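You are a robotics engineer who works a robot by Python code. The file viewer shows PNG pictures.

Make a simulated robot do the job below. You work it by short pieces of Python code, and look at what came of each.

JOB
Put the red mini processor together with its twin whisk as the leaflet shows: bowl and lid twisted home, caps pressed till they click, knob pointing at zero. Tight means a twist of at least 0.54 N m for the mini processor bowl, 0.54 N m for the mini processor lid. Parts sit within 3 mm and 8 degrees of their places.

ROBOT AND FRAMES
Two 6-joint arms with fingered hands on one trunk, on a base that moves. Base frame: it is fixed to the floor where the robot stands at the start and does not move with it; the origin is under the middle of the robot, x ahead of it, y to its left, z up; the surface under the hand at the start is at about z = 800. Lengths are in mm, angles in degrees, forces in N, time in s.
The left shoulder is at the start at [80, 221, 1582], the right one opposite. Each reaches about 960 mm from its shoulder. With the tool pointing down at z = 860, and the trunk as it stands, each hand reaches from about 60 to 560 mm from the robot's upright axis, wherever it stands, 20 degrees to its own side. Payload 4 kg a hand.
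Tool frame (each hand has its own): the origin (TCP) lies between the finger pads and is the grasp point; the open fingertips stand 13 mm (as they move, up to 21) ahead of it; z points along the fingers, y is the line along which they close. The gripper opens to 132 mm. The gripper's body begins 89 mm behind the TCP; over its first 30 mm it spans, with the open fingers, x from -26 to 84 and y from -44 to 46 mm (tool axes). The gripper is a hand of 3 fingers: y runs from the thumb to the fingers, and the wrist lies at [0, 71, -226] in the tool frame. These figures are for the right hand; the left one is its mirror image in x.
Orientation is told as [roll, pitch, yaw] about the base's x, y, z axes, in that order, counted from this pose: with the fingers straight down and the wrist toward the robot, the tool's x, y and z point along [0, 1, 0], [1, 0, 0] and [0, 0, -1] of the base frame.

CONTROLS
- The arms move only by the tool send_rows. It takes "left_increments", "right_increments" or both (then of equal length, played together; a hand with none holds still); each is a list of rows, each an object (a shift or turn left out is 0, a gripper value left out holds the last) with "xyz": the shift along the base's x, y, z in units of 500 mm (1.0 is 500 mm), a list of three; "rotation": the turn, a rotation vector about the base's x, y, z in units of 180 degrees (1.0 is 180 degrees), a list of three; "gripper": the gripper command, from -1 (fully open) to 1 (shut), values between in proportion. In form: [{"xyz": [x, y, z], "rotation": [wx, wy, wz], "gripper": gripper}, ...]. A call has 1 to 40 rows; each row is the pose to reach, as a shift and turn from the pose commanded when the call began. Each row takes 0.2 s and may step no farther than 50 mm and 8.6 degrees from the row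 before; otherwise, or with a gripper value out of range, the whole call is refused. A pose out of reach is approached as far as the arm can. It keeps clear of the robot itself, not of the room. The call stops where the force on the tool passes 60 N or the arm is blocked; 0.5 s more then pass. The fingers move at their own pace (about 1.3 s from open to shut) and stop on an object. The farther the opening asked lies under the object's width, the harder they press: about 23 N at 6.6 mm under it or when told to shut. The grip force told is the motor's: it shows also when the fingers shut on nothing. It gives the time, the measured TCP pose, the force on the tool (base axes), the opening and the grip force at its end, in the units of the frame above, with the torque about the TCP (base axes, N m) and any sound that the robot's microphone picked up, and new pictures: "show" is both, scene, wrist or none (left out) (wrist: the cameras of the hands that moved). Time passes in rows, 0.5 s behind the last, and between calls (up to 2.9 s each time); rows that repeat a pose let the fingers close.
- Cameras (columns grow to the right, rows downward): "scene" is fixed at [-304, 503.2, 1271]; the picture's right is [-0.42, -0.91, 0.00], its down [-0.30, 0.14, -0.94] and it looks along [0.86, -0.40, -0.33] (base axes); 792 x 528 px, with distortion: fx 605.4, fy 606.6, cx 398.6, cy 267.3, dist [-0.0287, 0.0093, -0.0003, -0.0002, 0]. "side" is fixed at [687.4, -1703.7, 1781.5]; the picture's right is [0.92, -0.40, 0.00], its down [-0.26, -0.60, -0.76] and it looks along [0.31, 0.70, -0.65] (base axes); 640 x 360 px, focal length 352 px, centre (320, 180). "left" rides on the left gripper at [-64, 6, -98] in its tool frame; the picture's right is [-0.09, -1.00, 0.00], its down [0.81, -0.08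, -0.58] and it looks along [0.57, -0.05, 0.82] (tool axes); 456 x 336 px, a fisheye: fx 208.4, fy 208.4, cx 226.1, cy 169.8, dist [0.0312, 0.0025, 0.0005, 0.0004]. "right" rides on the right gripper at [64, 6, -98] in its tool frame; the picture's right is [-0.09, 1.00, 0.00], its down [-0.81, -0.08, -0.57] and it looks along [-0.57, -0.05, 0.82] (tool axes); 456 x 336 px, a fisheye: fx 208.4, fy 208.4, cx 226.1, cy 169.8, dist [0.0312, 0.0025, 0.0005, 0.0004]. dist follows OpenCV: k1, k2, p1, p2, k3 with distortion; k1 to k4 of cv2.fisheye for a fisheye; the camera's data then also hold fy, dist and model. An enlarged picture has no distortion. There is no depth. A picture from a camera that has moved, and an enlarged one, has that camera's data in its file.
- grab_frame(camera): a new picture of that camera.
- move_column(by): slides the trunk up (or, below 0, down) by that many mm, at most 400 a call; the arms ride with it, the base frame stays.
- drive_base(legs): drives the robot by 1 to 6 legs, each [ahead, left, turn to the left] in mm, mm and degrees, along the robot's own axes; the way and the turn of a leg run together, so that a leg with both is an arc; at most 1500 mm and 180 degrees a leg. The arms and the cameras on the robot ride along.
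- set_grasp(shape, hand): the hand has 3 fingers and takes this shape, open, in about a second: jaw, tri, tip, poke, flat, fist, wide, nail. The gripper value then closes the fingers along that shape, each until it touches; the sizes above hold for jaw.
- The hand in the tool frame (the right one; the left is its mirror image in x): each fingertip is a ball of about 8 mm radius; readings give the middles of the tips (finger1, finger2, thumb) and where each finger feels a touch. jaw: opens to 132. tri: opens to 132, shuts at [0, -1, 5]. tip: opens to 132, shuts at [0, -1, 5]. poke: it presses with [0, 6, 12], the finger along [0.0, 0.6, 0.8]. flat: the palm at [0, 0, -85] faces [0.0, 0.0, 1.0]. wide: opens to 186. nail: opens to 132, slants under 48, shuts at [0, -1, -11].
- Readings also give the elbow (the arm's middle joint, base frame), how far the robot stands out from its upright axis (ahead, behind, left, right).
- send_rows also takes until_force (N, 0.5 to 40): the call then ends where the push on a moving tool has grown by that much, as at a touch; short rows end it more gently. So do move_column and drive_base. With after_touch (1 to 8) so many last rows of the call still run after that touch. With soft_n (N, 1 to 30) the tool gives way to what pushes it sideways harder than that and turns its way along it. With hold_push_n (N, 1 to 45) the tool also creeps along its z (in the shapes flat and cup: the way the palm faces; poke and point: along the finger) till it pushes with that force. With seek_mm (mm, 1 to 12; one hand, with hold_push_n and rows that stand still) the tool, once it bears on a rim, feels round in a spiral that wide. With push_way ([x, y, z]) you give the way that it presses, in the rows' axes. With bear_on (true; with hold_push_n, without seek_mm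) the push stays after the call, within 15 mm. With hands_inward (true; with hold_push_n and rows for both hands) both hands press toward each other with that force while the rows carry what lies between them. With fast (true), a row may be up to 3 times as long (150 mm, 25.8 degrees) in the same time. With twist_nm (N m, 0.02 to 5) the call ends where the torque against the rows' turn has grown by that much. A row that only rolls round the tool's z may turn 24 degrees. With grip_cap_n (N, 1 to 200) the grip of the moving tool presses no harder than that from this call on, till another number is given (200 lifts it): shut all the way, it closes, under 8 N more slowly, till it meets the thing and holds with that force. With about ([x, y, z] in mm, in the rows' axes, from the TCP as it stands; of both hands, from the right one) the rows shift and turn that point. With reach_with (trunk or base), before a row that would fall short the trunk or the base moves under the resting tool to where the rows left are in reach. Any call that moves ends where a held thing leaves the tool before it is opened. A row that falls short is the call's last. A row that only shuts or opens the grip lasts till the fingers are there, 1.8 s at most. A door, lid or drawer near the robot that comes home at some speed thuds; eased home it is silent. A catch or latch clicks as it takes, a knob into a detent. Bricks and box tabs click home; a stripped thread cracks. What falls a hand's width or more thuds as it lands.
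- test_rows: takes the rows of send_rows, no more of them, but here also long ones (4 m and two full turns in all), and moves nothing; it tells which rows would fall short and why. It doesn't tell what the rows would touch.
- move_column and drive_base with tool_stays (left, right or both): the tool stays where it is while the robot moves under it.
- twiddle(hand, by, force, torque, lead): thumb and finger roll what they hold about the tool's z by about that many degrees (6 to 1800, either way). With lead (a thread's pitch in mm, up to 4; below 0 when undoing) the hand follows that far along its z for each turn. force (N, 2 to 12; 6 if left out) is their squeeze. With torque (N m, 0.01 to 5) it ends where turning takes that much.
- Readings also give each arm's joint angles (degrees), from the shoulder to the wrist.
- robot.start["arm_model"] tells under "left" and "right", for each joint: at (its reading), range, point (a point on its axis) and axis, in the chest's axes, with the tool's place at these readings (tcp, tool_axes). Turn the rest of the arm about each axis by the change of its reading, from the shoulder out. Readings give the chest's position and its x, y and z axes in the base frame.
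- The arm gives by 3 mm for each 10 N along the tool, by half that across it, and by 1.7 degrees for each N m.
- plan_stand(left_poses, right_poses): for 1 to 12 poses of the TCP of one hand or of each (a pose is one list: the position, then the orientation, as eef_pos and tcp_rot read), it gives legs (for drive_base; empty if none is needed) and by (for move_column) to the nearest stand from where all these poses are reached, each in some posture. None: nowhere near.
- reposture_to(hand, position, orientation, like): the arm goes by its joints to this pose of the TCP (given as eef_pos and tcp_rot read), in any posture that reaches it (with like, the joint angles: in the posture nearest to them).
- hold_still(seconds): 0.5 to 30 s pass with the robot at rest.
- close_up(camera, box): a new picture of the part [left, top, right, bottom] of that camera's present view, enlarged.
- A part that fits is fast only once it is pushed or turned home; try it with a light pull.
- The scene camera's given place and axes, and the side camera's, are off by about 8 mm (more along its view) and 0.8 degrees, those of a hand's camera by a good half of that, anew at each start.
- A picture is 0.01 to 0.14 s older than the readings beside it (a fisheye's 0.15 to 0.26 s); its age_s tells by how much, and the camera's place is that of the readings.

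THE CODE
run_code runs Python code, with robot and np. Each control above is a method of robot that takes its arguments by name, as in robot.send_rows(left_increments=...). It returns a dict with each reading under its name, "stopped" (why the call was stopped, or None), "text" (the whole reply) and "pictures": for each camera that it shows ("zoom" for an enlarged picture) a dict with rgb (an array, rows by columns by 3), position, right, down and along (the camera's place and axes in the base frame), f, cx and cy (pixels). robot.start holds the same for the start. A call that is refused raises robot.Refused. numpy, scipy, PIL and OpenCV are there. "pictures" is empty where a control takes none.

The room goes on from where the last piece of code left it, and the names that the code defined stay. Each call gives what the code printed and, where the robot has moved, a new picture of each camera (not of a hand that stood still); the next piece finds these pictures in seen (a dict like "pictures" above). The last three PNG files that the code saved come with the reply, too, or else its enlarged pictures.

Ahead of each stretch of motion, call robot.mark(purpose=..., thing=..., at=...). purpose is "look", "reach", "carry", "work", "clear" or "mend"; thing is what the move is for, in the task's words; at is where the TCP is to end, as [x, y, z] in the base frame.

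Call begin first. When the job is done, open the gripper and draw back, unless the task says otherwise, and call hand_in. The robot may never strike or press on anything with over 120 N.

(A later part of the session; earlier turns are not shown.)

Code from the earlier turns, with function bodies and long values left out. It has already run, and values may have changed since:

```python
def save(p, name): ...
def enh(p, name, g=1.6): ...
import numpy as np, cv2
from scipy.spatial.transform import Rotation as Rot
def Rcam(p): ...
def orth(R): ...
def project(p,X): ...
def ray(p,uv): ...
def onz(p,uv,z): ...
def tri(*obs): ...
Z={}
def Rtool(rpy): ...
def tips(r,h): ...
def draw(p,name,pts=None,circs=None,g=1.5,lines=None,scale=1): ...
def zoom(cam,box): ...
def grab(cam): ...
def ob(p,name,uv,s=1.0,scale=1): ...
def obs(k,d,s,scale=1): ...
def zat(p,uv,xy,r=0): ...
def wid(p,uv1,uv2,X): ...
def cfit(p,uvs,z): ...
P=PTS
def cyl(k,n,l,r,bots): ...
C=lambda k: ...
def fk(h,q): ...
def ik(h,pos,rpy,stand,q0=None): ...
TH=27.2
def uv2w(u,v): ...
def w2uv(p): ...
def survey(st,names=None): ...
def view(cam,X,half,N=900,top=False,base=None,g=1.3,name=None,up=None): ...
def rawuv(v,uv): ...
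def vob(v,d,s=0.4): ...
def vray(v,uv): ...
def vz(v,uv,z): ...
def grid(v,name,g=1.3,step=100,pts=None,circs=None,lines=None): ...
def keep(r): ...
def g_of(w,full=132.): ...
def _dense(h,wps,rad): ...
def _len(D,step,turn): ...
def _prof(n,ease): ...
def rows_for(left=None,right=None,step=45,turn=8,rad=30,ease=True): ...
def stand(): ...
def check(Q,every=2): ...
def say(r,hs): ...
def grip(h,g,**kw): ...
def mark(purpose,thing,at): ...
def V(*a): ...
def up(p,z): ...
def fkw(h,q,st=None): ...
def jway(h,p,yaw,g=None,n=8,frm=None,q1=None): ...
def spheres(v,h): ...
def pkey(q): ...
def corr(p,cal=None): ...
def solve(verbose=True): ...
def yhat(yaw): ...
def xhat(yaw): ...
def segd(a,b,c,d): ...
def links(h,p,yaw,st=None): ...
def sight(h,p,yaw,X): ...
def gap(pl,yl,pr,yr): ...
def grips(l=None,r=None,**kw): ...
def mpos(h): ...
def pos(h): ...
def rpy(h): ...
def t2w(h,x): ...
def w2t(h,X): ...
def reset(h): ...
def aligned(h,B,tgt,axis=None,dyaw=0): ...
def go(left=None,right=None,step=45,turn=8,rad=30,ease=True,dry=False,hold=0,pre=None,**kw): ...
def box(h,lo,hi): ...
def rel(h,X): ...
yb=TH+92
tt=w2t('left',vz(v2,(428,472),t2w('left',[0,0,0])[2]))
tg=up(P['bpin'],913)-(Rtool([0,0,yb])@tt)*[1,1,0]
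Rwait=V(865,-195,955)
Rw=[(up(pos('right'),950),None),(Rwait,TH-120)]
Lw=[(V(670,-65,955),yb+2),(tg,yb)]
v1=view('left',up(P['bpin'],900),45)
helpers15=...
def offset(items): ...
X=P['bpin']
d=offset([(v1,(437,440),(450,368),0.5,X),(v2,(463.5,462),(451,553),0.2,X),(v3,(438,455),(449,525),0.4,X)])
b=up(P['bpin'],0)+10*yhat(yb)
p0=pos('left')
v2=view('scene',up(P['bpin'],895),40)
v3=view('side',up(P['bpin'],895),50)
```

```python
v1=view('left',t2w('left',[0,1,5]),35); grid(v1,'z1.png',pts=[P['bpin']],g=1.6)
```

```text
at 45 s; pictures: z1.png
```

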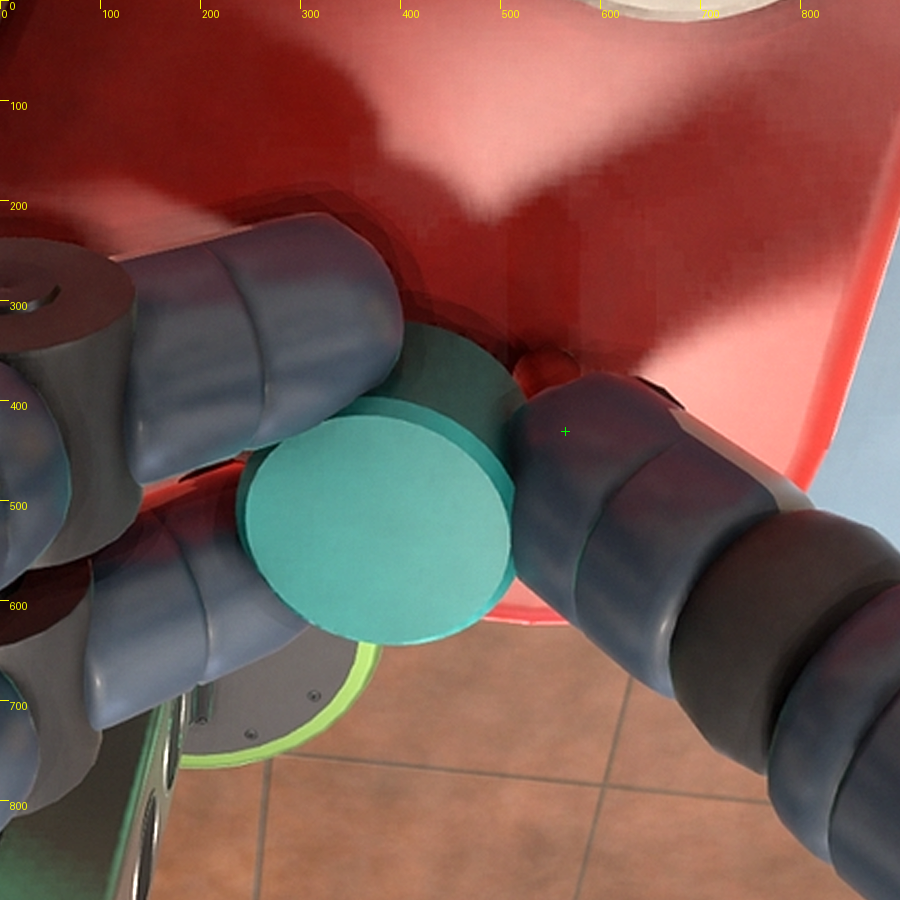

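```python
B,e=tri(vray(v2,(406,535)),vray(v3,(380,425))); print(B,e)
d=offset([(v2,(406,535),(451,500),0.2,X),(v3,(380,425),(449,486),0.4,X)])
B=V(X[0]-d[0],X[1]-d[1],zat(v2['raw'],rawuv(v2,(406,535))[0],X-d)); print(B)
ax=V(-np.tan(np.radians(2.2)),np.tan(np.radians(6.3)),1)
p1,a1=aligned('left',B,up(X,895),ax); print(p1,a1)
mark('mend','button',p1)
r=go(left=[(pos('left')+[0,0,6],None),(p1,a1)],step=8,turn=3,rad=3)
v1=view('left',up(P['bpin'],900),35); grid(v1,'z1.png',pts=[P['bpin']],g=1.6)
v2=view('scene',up(P['bpin'],895),40); grid(v2,'z2.png',pts=[P['bpin']],g=1.8)
v3=view('side',up(P['bpin'],895),50); grid(v3,'z3.png',pts=[P['bpin']])
```

```text
[682.1 -87.6 891.8] [0.9 0.9]
shift [ 7.6 -9.3] residuals [-0. -0.]
[682.7 -88.3 890.8]
[694.  -99.7 905.5] [ -1.3  -6.3 119.5]
  (left est [694.2 -99.7 905.4] meas-plan [ 0.5 -0.  -0.3] [0.4 0.1 0. ] )
left t 45.9 pos [694.5, -99.7, 905.2] rot [-0.9, -6.2, 119.5] F [-0.4, 0.1, -0.4] T [-0.03, -0.01, 0.03] w 14.7 grip 22.9 tips [[-12.2, 10.6, 3.9], [11.9, 14.9, 4.5], [-0.8, -12.6, 2.4]] chest z 1442.8
  > left_touch: [[-7.0, 9.0, 2.4], [7.6, 12.2, 4.7], [0.3, -7.3, 3.1]]
  > left joints allow a turn about the tool's z of: [100.0, -20.0]
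at 46 s; pictures: scene, left, side, z1.png, z2.png, z3.png
```

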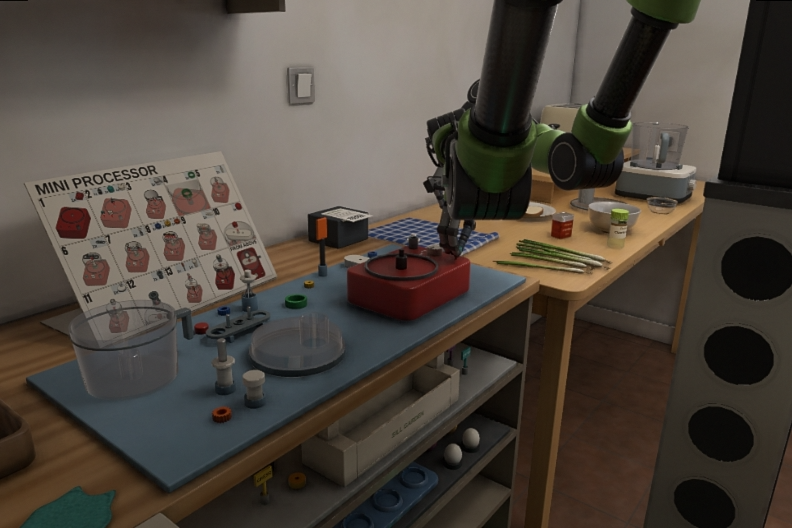

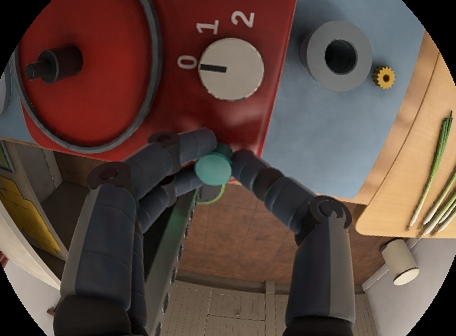

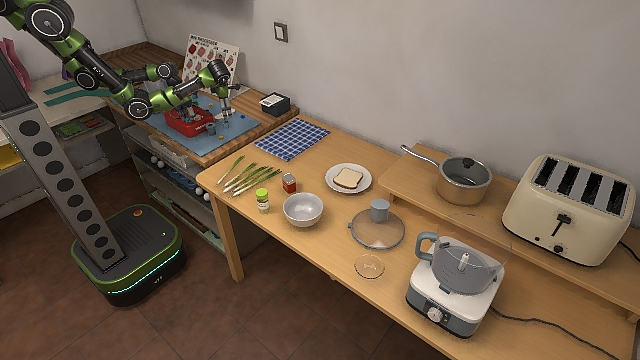

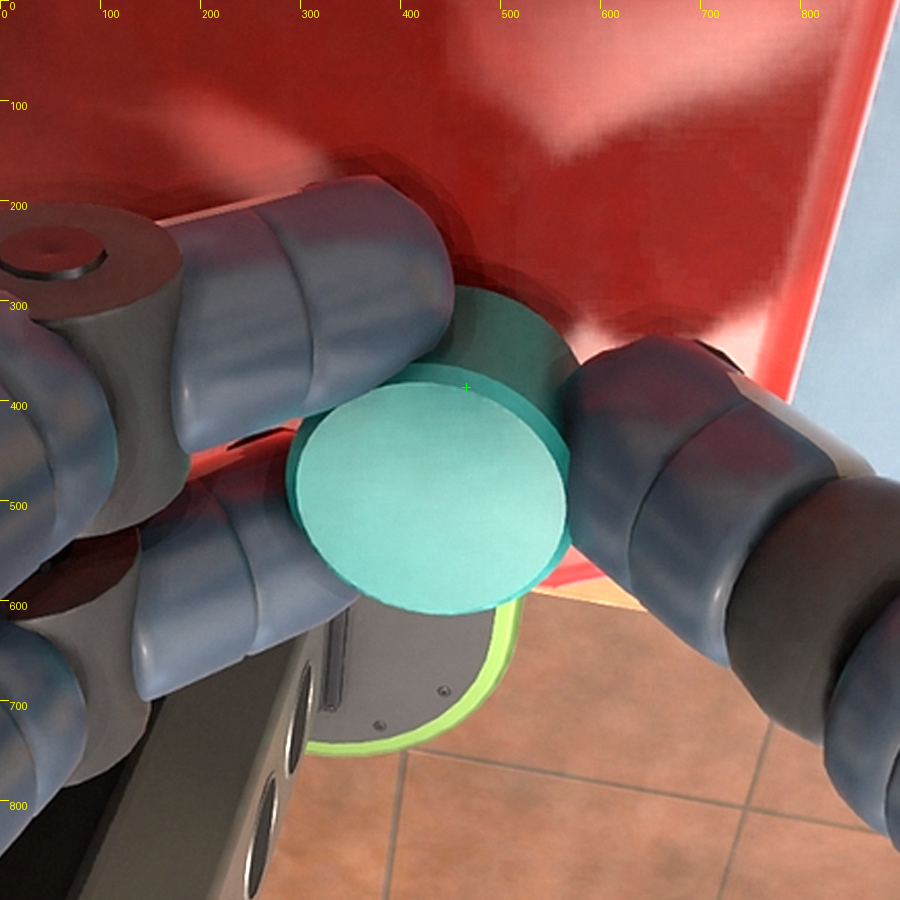

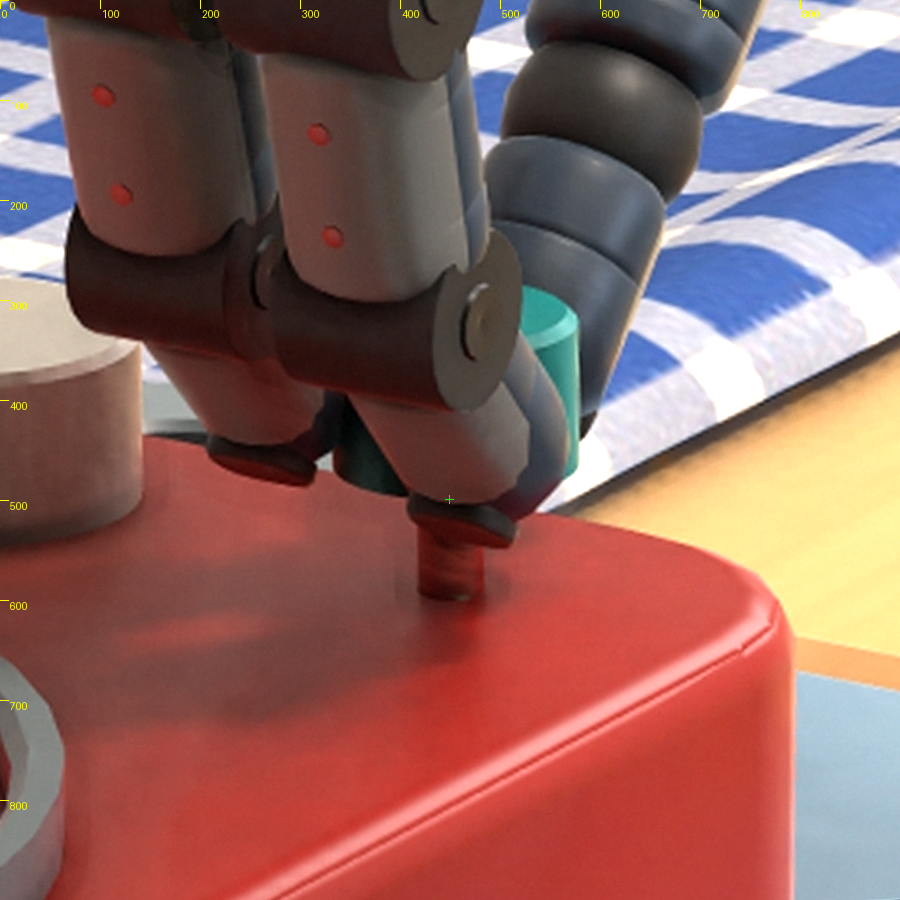

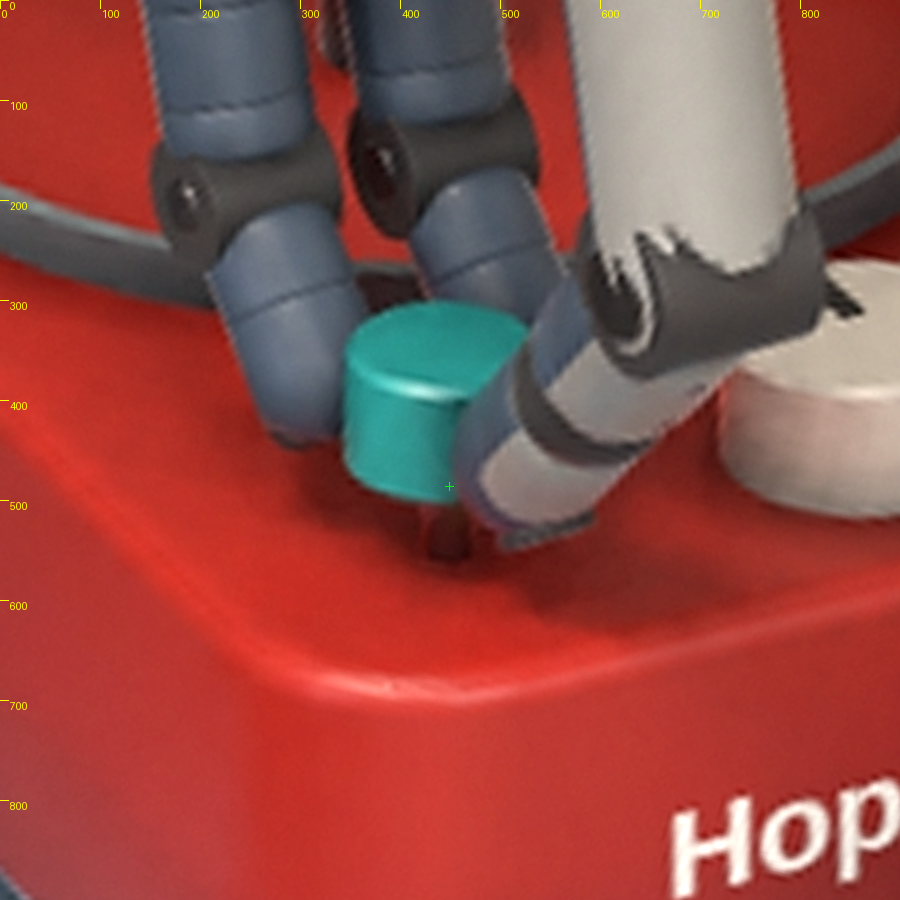

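```python
d=offset([(v2,(457,458),(451,500),0.2,X),(v3,(439.5,445),(449,486),0.4,X)])
p0=pos('left')+d
mark('mend','button',p0-[0,0,11])
r=go(left=[(p0-[0,0,3],None),(p0-[0,0,15],None)],step=3,rad=1,ease=False,until_force=10)
v2=view('scene',up(P['bpin'],895),40); grid(v2,'z2.png',pts=[P['bpin']],g=1.8)
v3=view('side',up(P['bpin'],895),50); grid(v3,'z3.png',pts=[P['bpin']])
```

```text
shift [ 1.1 -0. ] residuals [ 0. -0.]
  (left off plan by [ 0.6 -0.8  6.5] [0.3 0.4 0. ] )
STOPPED: stopped in row 6 (left hand): the force on the tool changed by as much as was asked; the commanded pose now lies on the row's line, as far along as the tool got
left t 48.0 pos [695.8, -100.5, 896.9] rot [-0.8, -5.9, 119.5] F [-2.0, 0.2, 2.5] T [-0.04, 0.0, -0.06] w 14.3 grip 22.9 tips [[-12.2, 10.6, 3.9], [11.7, 16.2, 5.0], [-0.8, -12.6, 2.4]] chest z 1442.5
  > left_touch: [[-7.2, 9.0, 2.9], [8.3, 12.5, 4.1], [1.4, -7.7, 3.8]]
  > left joints allow a turn about the tool's z of: [90.0, -20.0]
  > stopped in row 6 (left hand): the force on the tool changed by as much as was asked; the commanded pose now lies on the row's line, as far along as the tool got
at 48 s; pictures: scene, left, side, z2.png, z3.png
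```

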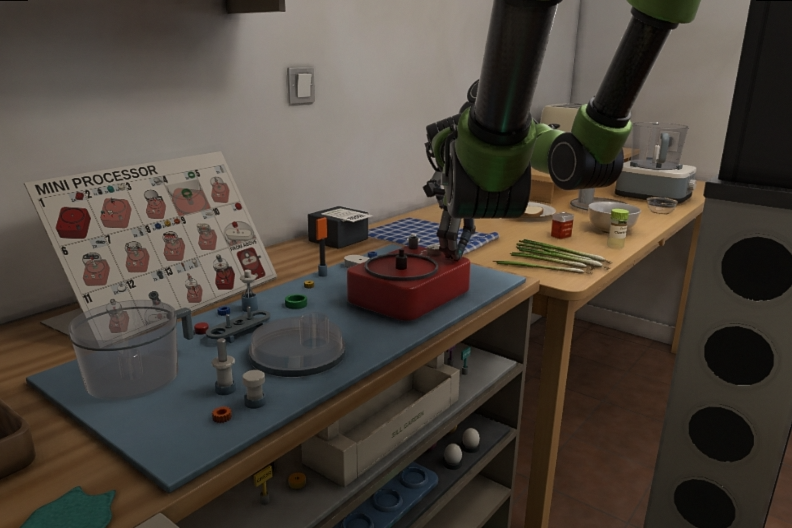

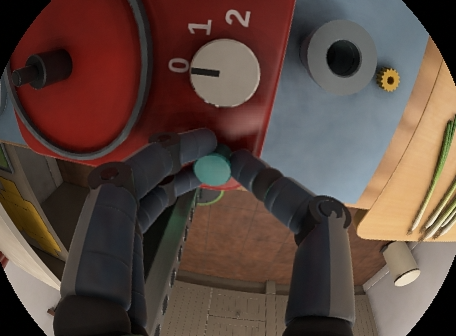

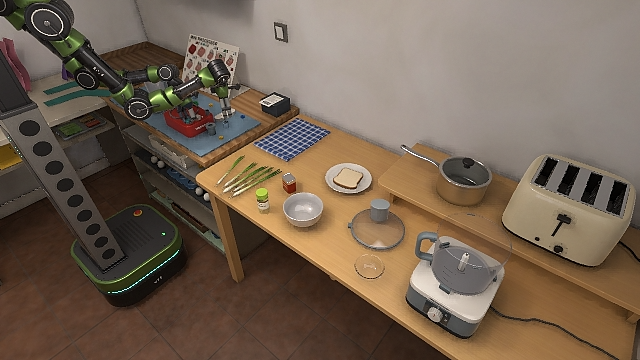

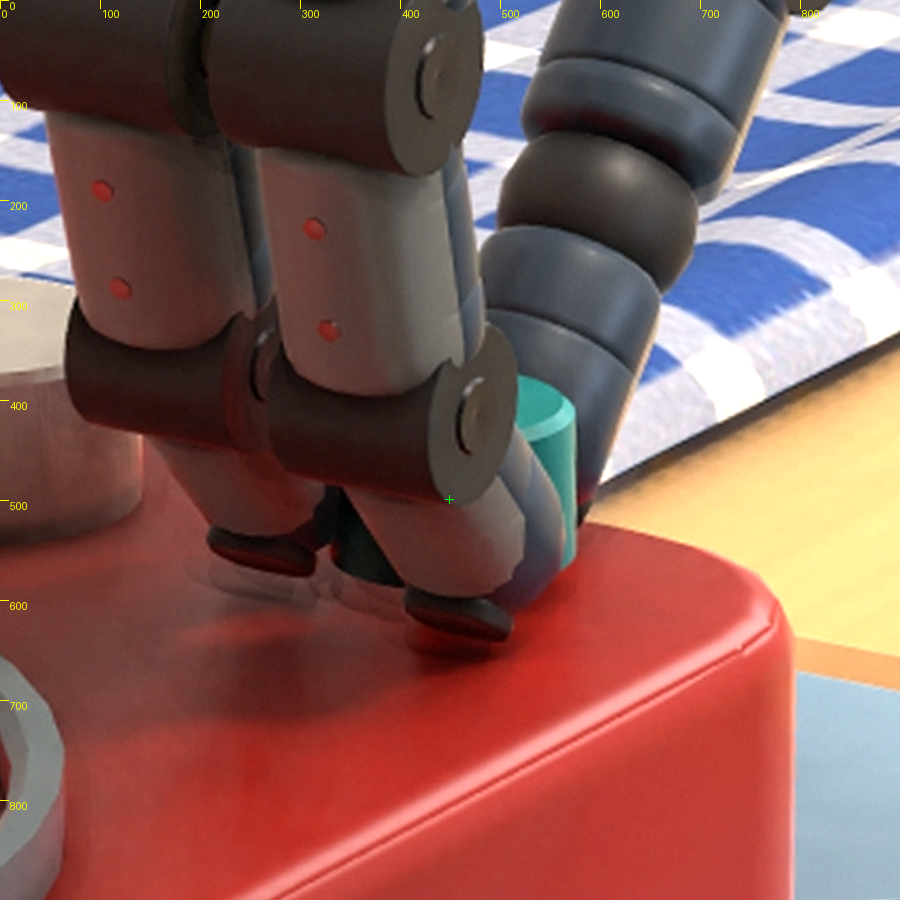

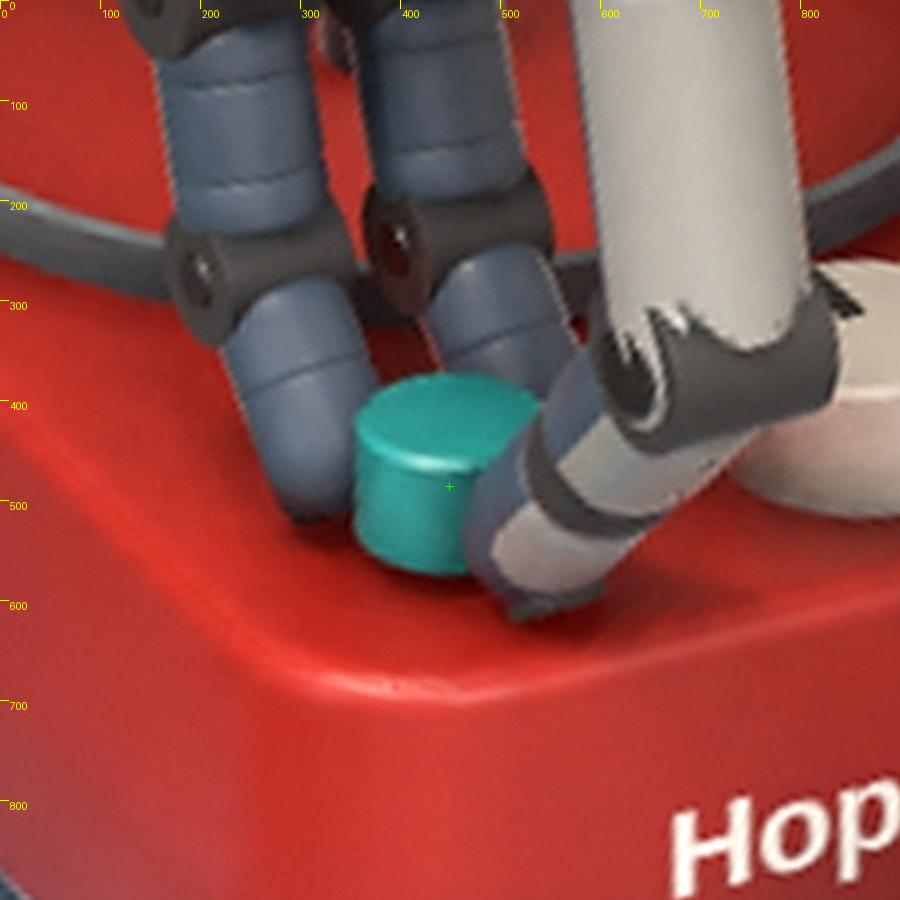

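```python
mark('work','button',up(b,909))
r=grips(l=g_of(38))
assert r['left_width']>33
p0=pos('left')
r=go(left=[(up(p0,920),[-0.4,-2,yb]),(up(b,920),yb,g_of(3))],step=15,turn=4,rad=3,hold=2)
v2=view('scene',up(P['bpin'],900),40); grid(v2,'z2.png',pts=[P['bpin']],g=1.8)
v3=view('side',up(P['bpin'],900),50); grid(v3,'z3.png',pts=[P['bpin']])
```

```text
left t 50.3 pos [696.3, -100.6, 897.2] rot [-0.9, -5.9, 119.6] F [0.4, 0.5, 0.7] T [-0.01, 0.01, -0.01] w 40.0 grip 0.1 tips [[-11.2, 26.6, 5.5], [11.9, 26.8, 5.6], [-0.1, -28.7, 3.8]] chest z 1442.7
  > left_mean force: [-0.69, 0.5, 0.97]
  > right_mean force: [0.29, -0.19, 0.03]
  > left joints allow a turn about the tool's z of: [90.0, -20.0]
  (left est [684.9 -88.4 919.3] meas-plan [-1.5  1.5 -2. ] [ 0.  -0.5 -0.2] )
left t 51.9 pos [683.9, -87.4, 918.0] rot [0.0, -0.5, 119.0] F [-0.8, -0.5, -0.8] T [0.01, -0.03, 0.01] w 5.4 grip 2.8 tips [[-12.5, 13.8, 5.3], [11.1, 9.7, 4.8], [0.5, -10.8, 4.2]] chest z 1442.7
  > left_mean force: [-0.19, -0.09, 0.1]
  > right_mean force: [0.3, 0.03, 0.13]
  > left joints allow a turn about the tool's z of: [80.0, -30.0]
at 52 s; pictures: scene, left, side, z2.png, z3.png
```

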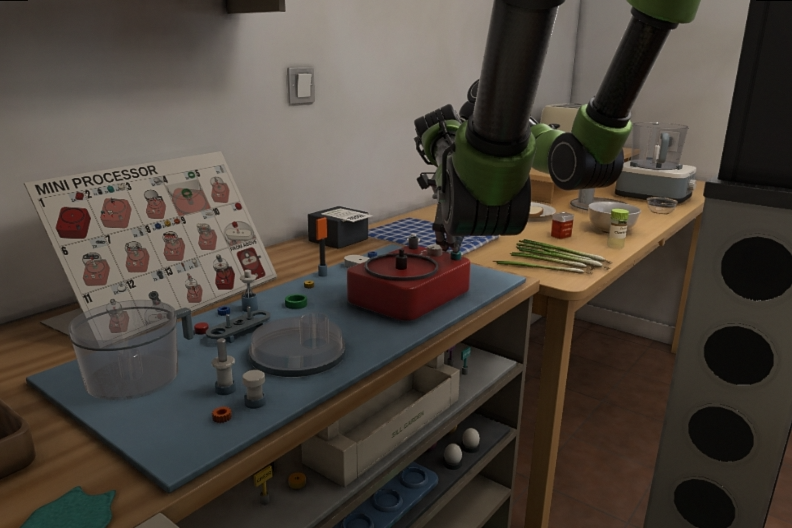

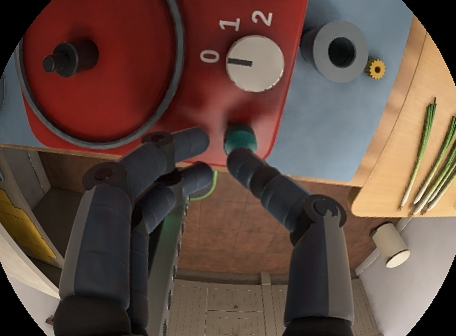

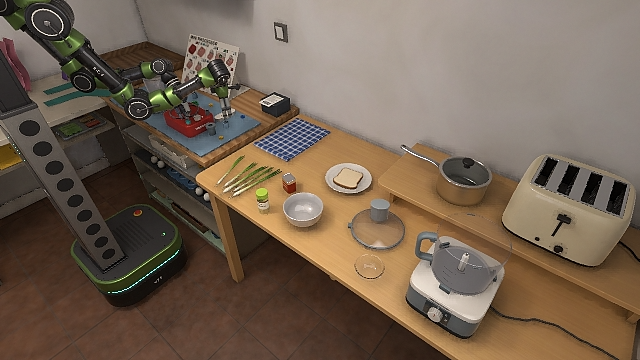

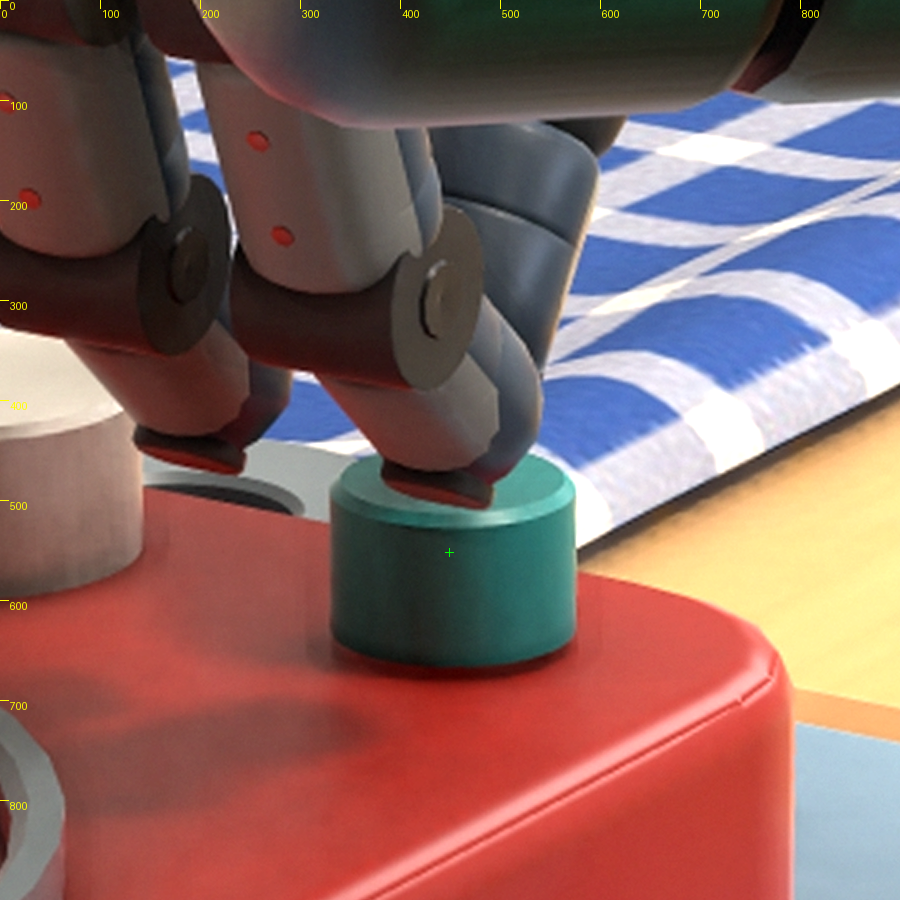

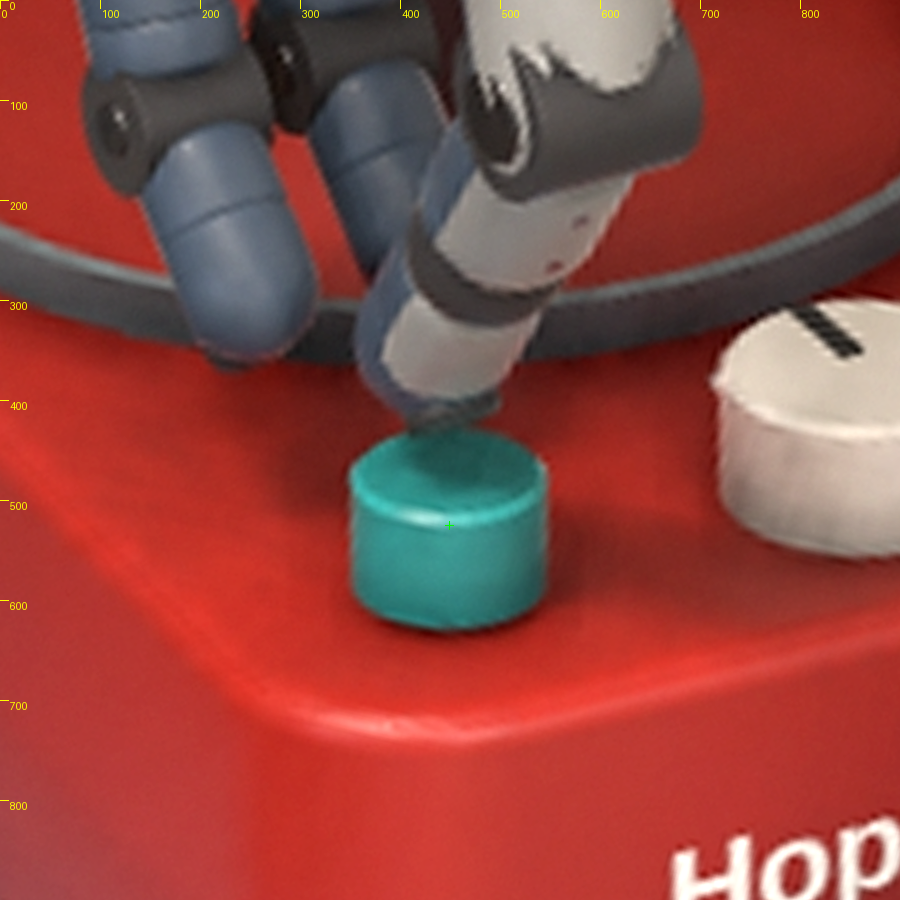

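```python
r=go(left=[(up(pos('left'),901),None)],step=3,ease=False,until_force=16)
v2=view('scene',up(P['bpin'],900),40); grid(v2,'z2.png',pts=[P['bpin']],g=1.8)
```

```text
(left off plan by [ 0.6 -1.3  9.6] [-0.2  0.4 -0. ] )
STOPPED: stopped in row 7 (left hand): the force on the tool changed by as much as was asked; the commanded pose now lies on the row's line, as far along as the tool got
left t 54.2 pos [685.5, -89.7, 910.6] rot [-0.2, 0.2, 119.1] F [-1.9, 2.6, 5.7] T [-0.04, 0.06, 0.01] w 2.8 grip 0.0 tips [[-12.2, 10.4, 4.9], [11.9, 8.6, 4.8], [0.2, -9.3, 4.6]] chest z 1443.0
  > left_touch: [-, -, [2.3, -9.8, 14.4]]
  > left joints allow a turn about the tool's z of: [90.0, -30.0]
  > heard: snap
  > stopped in row 7 (left hand): the force on the tool changed by as much as was asked; the commanded pose now lies on the row's line, as far along as the tool got
at 54 s; pictures: scene, left, side, z2.png
```

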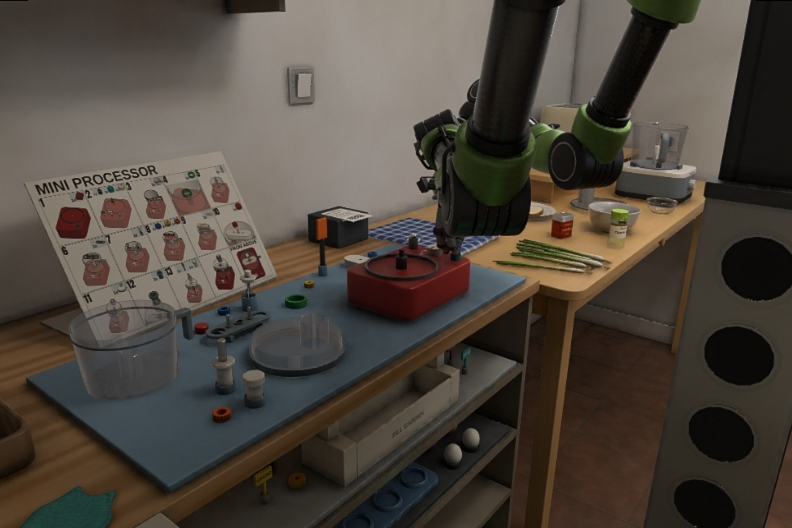

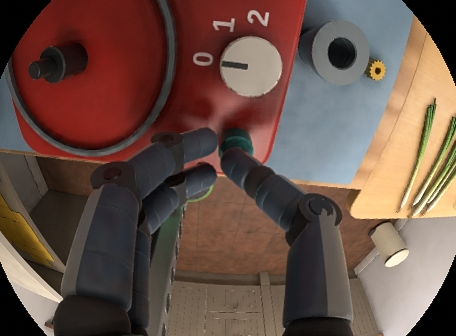

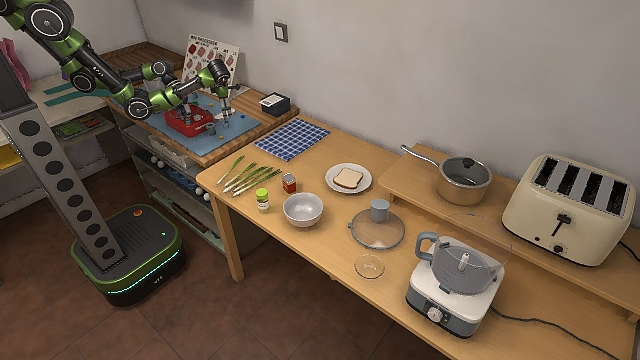

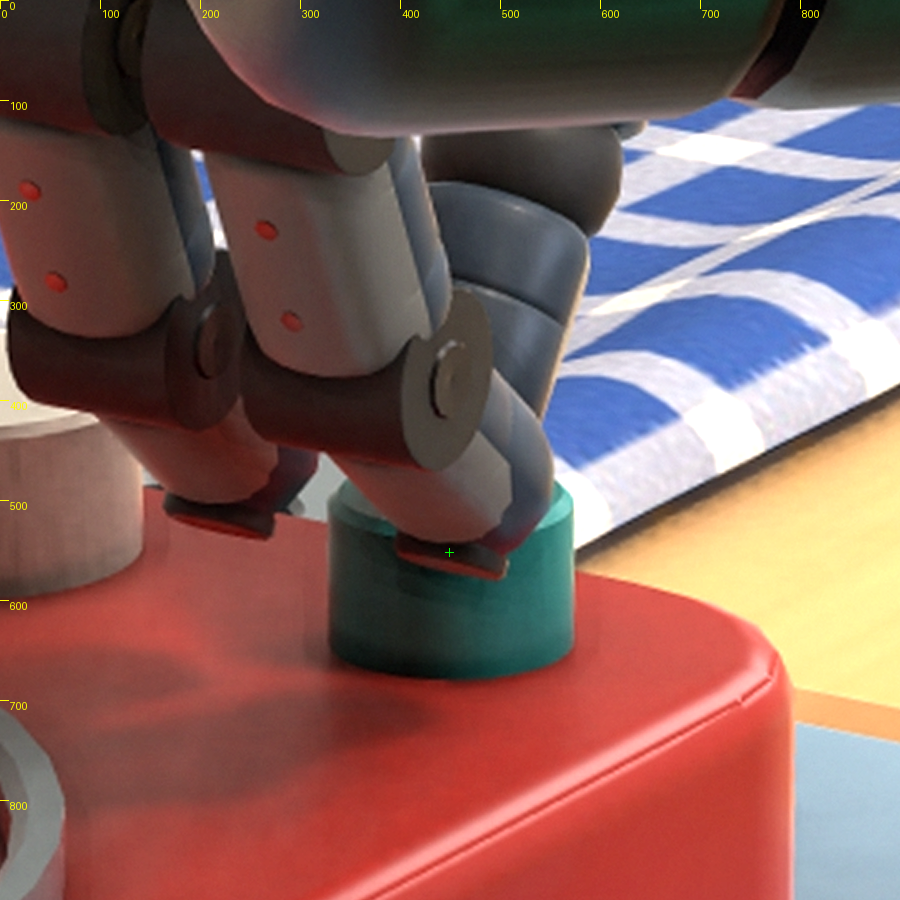

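```python
bw=V(587.5,522.5,905)
vs=view('scene',[610,470,880],60); grid(vs,'z1.png',g=1.8)
vd=view('side',[600,490,870],110); grid(vd,'z2.png',g=1.4)
e=Z['e']
print(cfit(e,[(200,453),(240,471),(300,477),(400,467),(500,432),(560,392),(577,365)],811.7))
for z in (903,905,907): print('bowl top',cfit(e,[(117,178),(160,123),(250,85),(350,64),(450,62),(540,82),(571,118)],z))
y0=TH-55
Lw=[(up(pos('left'),960),yb,g_of(60))]+jway('left',up(bw,950),y0,-1,frm=(up(pos('left'),960),yb))
for w in Lw: print(w[0],w[1])
go(Lw,dry=True,rad=25)
```

```text
(array([586. , 521.9, 811.7,  66.8]), array([-0.3,  0.4, -0.1,  0.1, -0.5,  0.3, -0. ]))
bowl top (array([591.7, 522. , 903. ,  72.6]), array([-0.7,  0.3,  0.5,  0.9, -1.2, -0.9,  1.1]))
bowl top (array([586.9, 521.9, 905. ,  72.2]), array([-0.7,  0.3,  0.5,  0.9, -1.2, -0.9,  1.1]))
bowl top (array([582. , 521.8, 907. ,  71.8]), array([-0.7,  0.3,  0.5,  0.8, -1.2, -0.9,  1.1]))
[685.5 -89.7 960. ] 119.2
[744.6  26.5 956.3] [-16.  -12.8 106.7]
[785.6 134.3 965.6] [-22.9 -29.2  93.1]
[808.  228.5 976.3] [-17.6 -44.1  72.7]
[810.4 309.3 979.3] [  1.4 -50.   41.2]
[790.1 379.  972.1] [ 18.8 -42.5  11.6]
[744.8 438.9 958.7] [ 22.3 -27.5  -6.3]
[675.2 487.6 948.1] [ 14.9 -11.9 -17.8]
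[587.5 522.5 950. ] [  0.    0.  -27.8]
left rows 30 joint margins [35, 35, 33, 29, 26, 24, 21, 19, 18, 16, 14, 11, 8, 5, 3, 2] end q [   9.   37.    0.   61.  -39. -113.  -74.]
every row is in reach
left
at 54 s; pictures: scene, side, z1.png, z2.png
```

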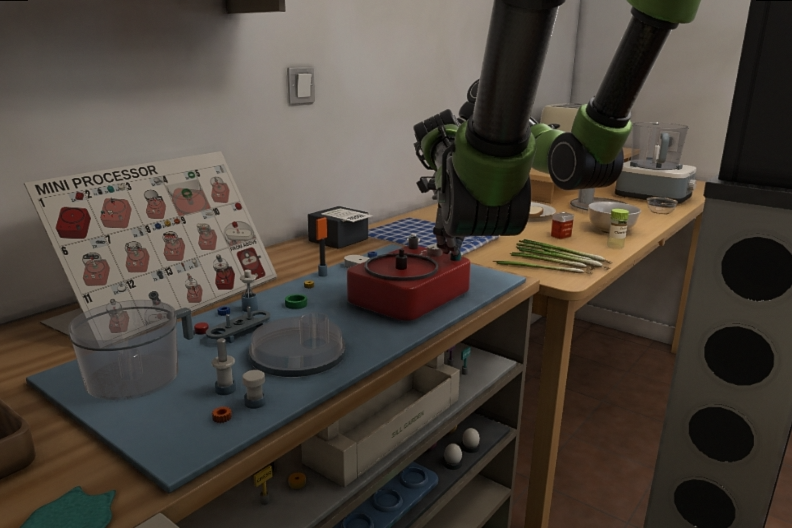

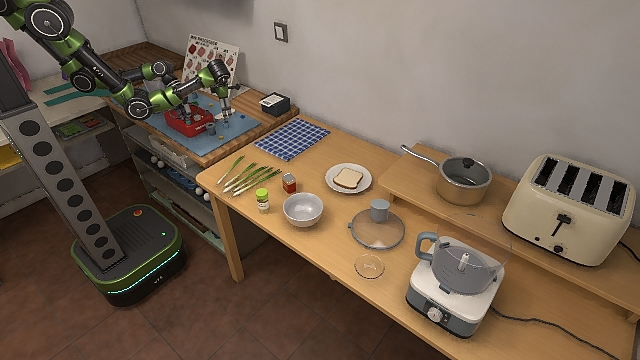

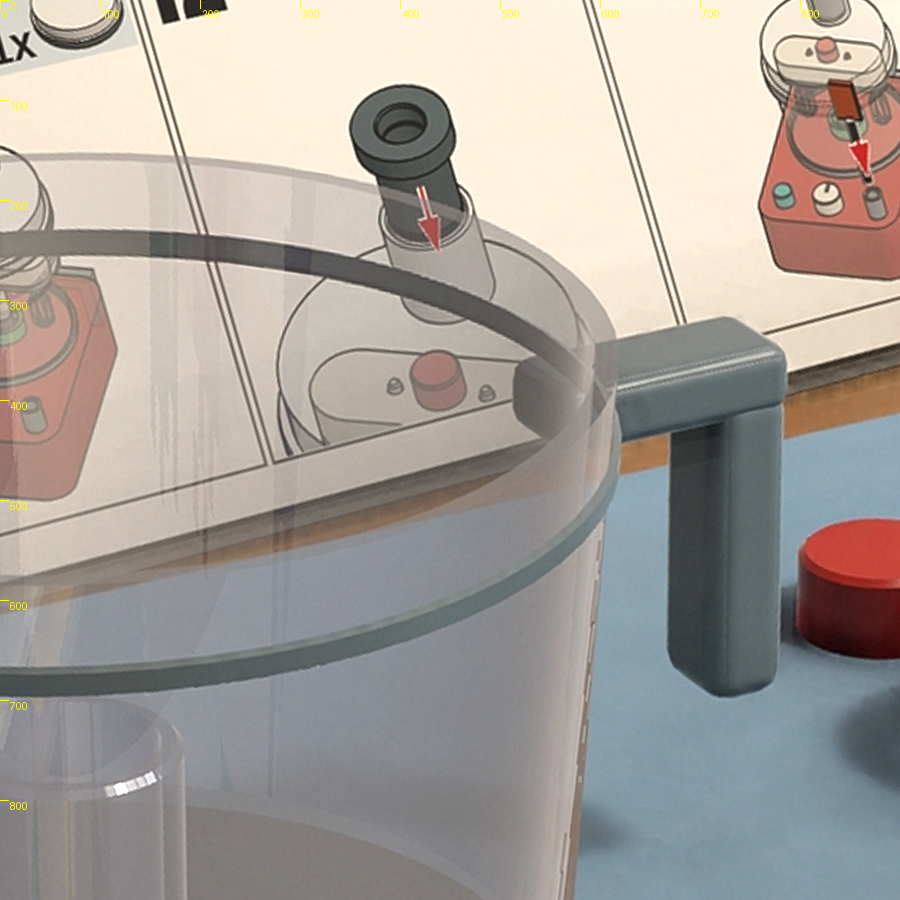

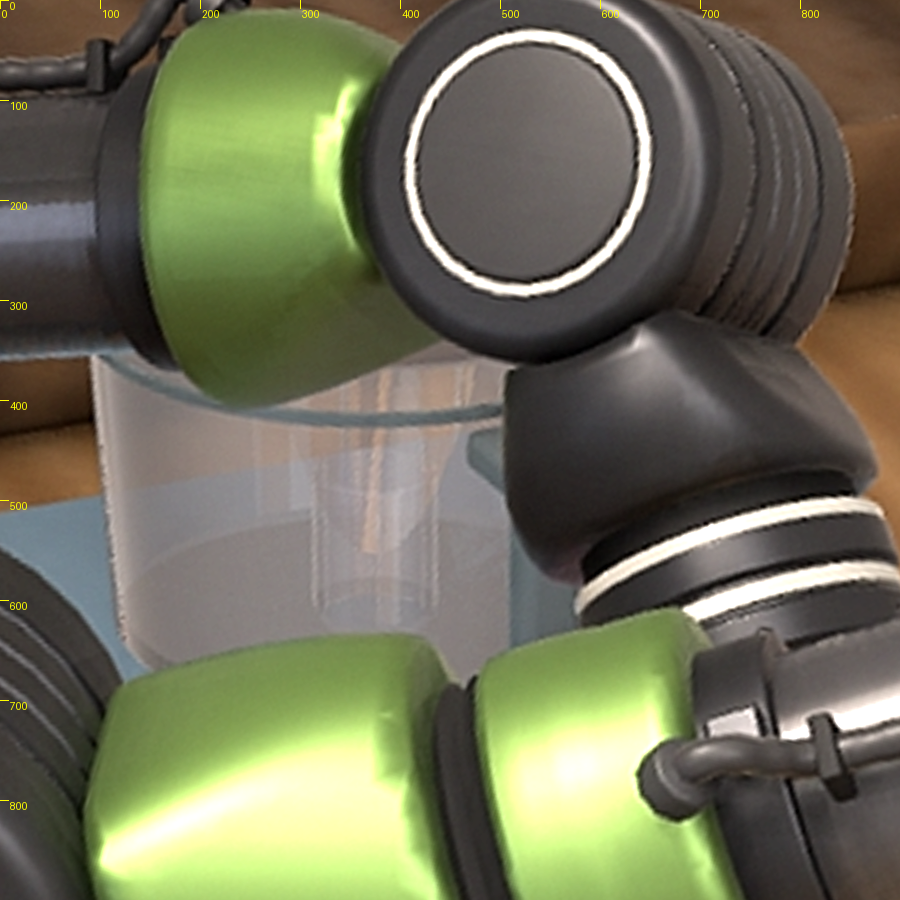

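```python
helpers16=r'''
def sweep(h,p0,y0,p1,y1,g0=None,g1=None,n=12,st=None,need=4,arc=0,As=(0,8,14,20,26,32,40)):
    """straight path with the yaw turning from y0 to y1 (as given, no wrap), leaning outward as little as the wrist needs"""
    st=st or stand(); sh=V(st[0],st[1],0)+Rot.from_euler('z',st[2],degrees=True).apply([78,221 if h=='left' else -221,0])
    best=None
    for A in As:
      for pk in((0.5,) if A==0 else (0.5,0.35,0.65)):
        W=[];ms=[];q=None
        for t in np.linspace(0,1,n+1):
            p=np.array(p0)+(np.array(p1)-p0)*t+[0,0,arc*np.sin(np.pi*t)]; o=(p-sh)*[1,1,0]; o/=np.linalg.norm(o)
            a=A*np.sin(np.pi*t**(np.log(.5)/np.log(pk)))
            R=Rot.from_rotvec(np.cross(o,[0,0,1])*np.radians(a))*Rot.from_euler('z',y0+(y1-y0)*t,degrees=True)
            e=R.as_euler('xyz',degrees=True); q,err,m=ik(h,p,e,st,q); ms.append(m if err<0.5 else -err)
            if t>0: W.append((p,e,None if g1 is None else g0+(g1-g0)*t))
        mm=min(ms[1:-1])
        if best is None or mm>best[0]: best=(mm,A,pk,W,ms)
        if mm>=min(need,ms[0]-0.3,ms[-1]-0.3) and mm>0: print('lean',A,pk,np.round(ms)); return W
    print('best lean',best[1:3],np.round(best[4])); return best[3]
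'''
open('helpers.py','a').write(helpers16); exec(helpers16)
bw=V(586.3,522,905)
y0=TH-57
Lw=[(up(pos('left'),955),yb-3,g_of(20))]+sweep('left',up(pos('left'),955),yb-3,up(bw,945),y0,g_of(20),-1,arc=15)[1:]
for w in Lw: print(w[0],w[1])
go(Lw,dry=True,rad=25)
```

```text
best lean (40, 0.65) [36. 28. 20. 12.  5.  1. -2.  0.  1.  0. -3. -2.  4.]
[685.5 -89.7 955. ] 116.2
[669.   12.2 960.8] [-6.7  1.9 91.8]
[660.7  63.2 963.1] [-13.2  -0.4  79.7]
[652.4 114.2 964.7] [-19.4  -6.7  68.7]
[644.2 165.2 965.3] [-22.6 -16.6  58.7]
[635.9 216.2 965. ] [-20.9 -27.8  48.4]
[627.6 267.1 963.7] [-12.3 -37.1  35.2]
[619.4 318.1 961.3] [  2.1 -39.9  18.1]
[611.1 369.1 958.1] [ 14.6 -34.1   2.2]
[602.8 420.1 954.2] [ 18.6 -22.2  -9.1]
[594.6 471.  949.7] [ 13.2  -9.  -18.7]
[586.3 522.  945. ] [  0.    0.  -29.8]
left rows 27 joint margins [36, 28, 17, 9, 2, -2.6, -3.9, -2.5, -1.3, -2.1, -4.4, -4.5, 1, 4, 4] end q [   8.   36.    0.   61.  -39. -111.  -76.]
left hand would fall short: row 12, 13, 14, 15, 16, 17, 18, 19, 20, 21, 22, 23, 24, 25, 26, 27 (row 12: joint 5 at its end (1 is at the shoulder); short by 26.0 mm and 7.0 degrees; another posture of the arm reaches the last pose; with reach_with the robot looks for a place from which the rows are in reach)
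left
at 54 s; pictures: scene, side
```

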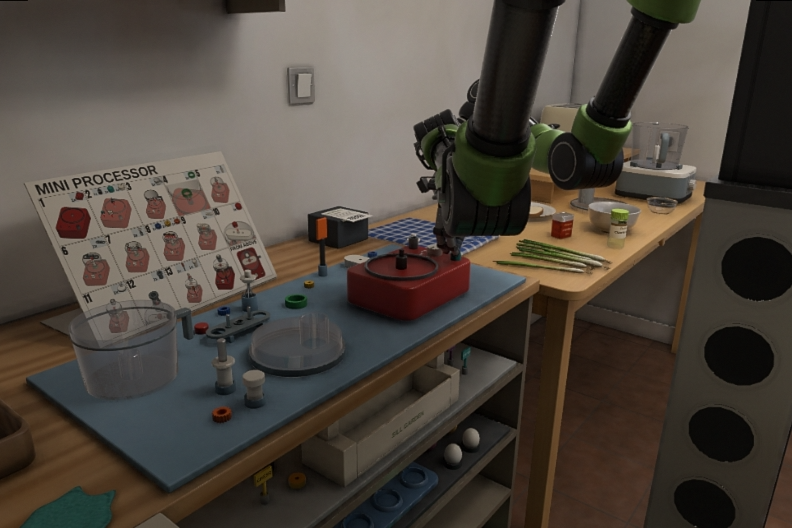

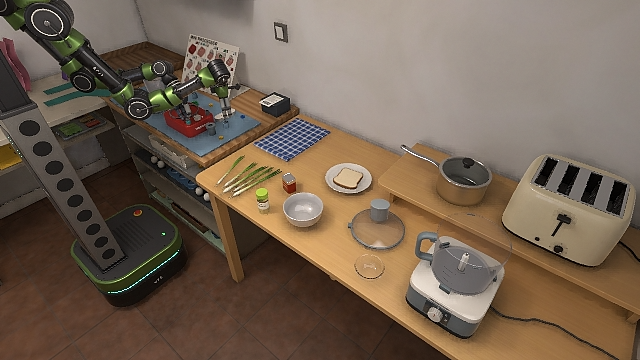

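```python
helpers17=r'''
def sweep(h,p0,y0,p1,y1,g0=None,g1=None,n=10,st=None,need=3,arc=0,AB=((0,0),(0,40),(0,70),(10,80),(10,100),(15,110),(20,125),(25,140))):
    """bowed path with the yaw turning from y0 to y1 (as given, no wrap), leaning and bowing outward as little as the wrist needs"""
    st=st or stand(); sh=V(st[0],st[1],0)+Rot.from_euler('z',st[2],degrees=True).apply([78,221 if h=='left' else -221,0])
    best=None
    for A,B in AB:
      for pk in((0.5,) if B==0 else (0.5,0.62,0.38)):
        W=[];ms=[];q=None
        for t in np.linspace(0,1,n+1):
            p=np.array(p0)+(np.array(p1)-p0)*t+[0,0,arc*np.sin(np.pi*t)]; o=(p-sh)*[1,1,0]; o/=np.linalg.norm(o)
            s=np.sin(np.pi*t**(np.log(.5)/np.log(pk))); p=p+o*B*s
            R=Rot.from_rotvec(np.cross(o,[0,0,1])*np.radians(A*s))*Rot.from_euler('z',y0+(y1-y0)*t,degrees=True)
            e=R.as_euler('xyz',degrees=True); q,err,m=ik(h,p,e,st,q); ms.append(m if err<0.5 else -err)
            if t>0: W.append((p,e,None if g1 is None else g0+(g1-g0)*t))
        mm=min(ms[1:-1])
        if best is None or mm>best[0]: best=(mm,(A,B),pk,W,ms)
        if mm>=min(need,ms[0]-0.3,ms[-1]-0.3) and mm>0: print('lean',A,B,pk,np.round(ms)); return W
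    print('best lean',best[1:3],np.round(best[4])); return best[3]
'''
open('helpers.py','a').write(helpers17); exec(helpers17)
Lw=[(up(pos('left'),950),yb-3,g_of(10))]+sweep('left',up(pos('left'),950),yb-3,up(bw,940),y0,g_of(10),g_of(100),arc=5)
for w in Lw: print(w[0],w[1],w2uv(w[0]))
go(Lw,dry=True,rad=25)
```

```text
best lean ((25, 140), 0.62) [36. 28. 19. 11.  5.  1.  0.  1.  1.  2.  4.]
[685.5 -89.7 950. ] 116.2 [ 568.7 -393.1]
[690.4 -33.4 950.5] [ -2.4   1.4 101.6] [ 598.8 -345.3]
[706.7  23.9 950.9] [-7.4  1.2 86.9] [ 639.5 -301.8]
[728.4  87.1 951. ] [-12.7  -2.8  72.7] [ 687.7 -255.5]
[749.3 158.3 950.8] [-15.5 -10.2  59.2] [ 738.8 -201.7]
[762.  236.6 950. ] [-13.2 -18.8  45.4] [ 785.9 -137.9]
[759.8 317.1 948.8] [ -5.5 -24.3  29.8] [820.7 -65.3]
[738.5 392.2 947. ] [  4.3 -23.5  13.1] [836.1  11.2]
[698.3 453.7 944.9] [ 10.1 -16.3  -2. ] [828.5  84.3]
[644.7 496.7 942.5] [  8.5  -6.6 -15.7] [800.4 147.1]
[586.3 522.  940. ] [  0.    0.  -29.8] [760.1 196.3]
left rows 23 joint margins [36, 28, 19, 10, 4, 1, 0, 0, 0, 1, 3, 4, 4] end q [   8.   36.    0.   60.  -39. -111.  -75.]
left hand would fall short: row 14 (row 14: joint 5 at its end (1 is at the shoulder); short by 22.0 mm and 4.0 degrees; another posture of the arm reaches the last pose; with reach_with the robot looks for a place from which the rows are in reach)
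left
at 54 s; pictures: scene, side
```

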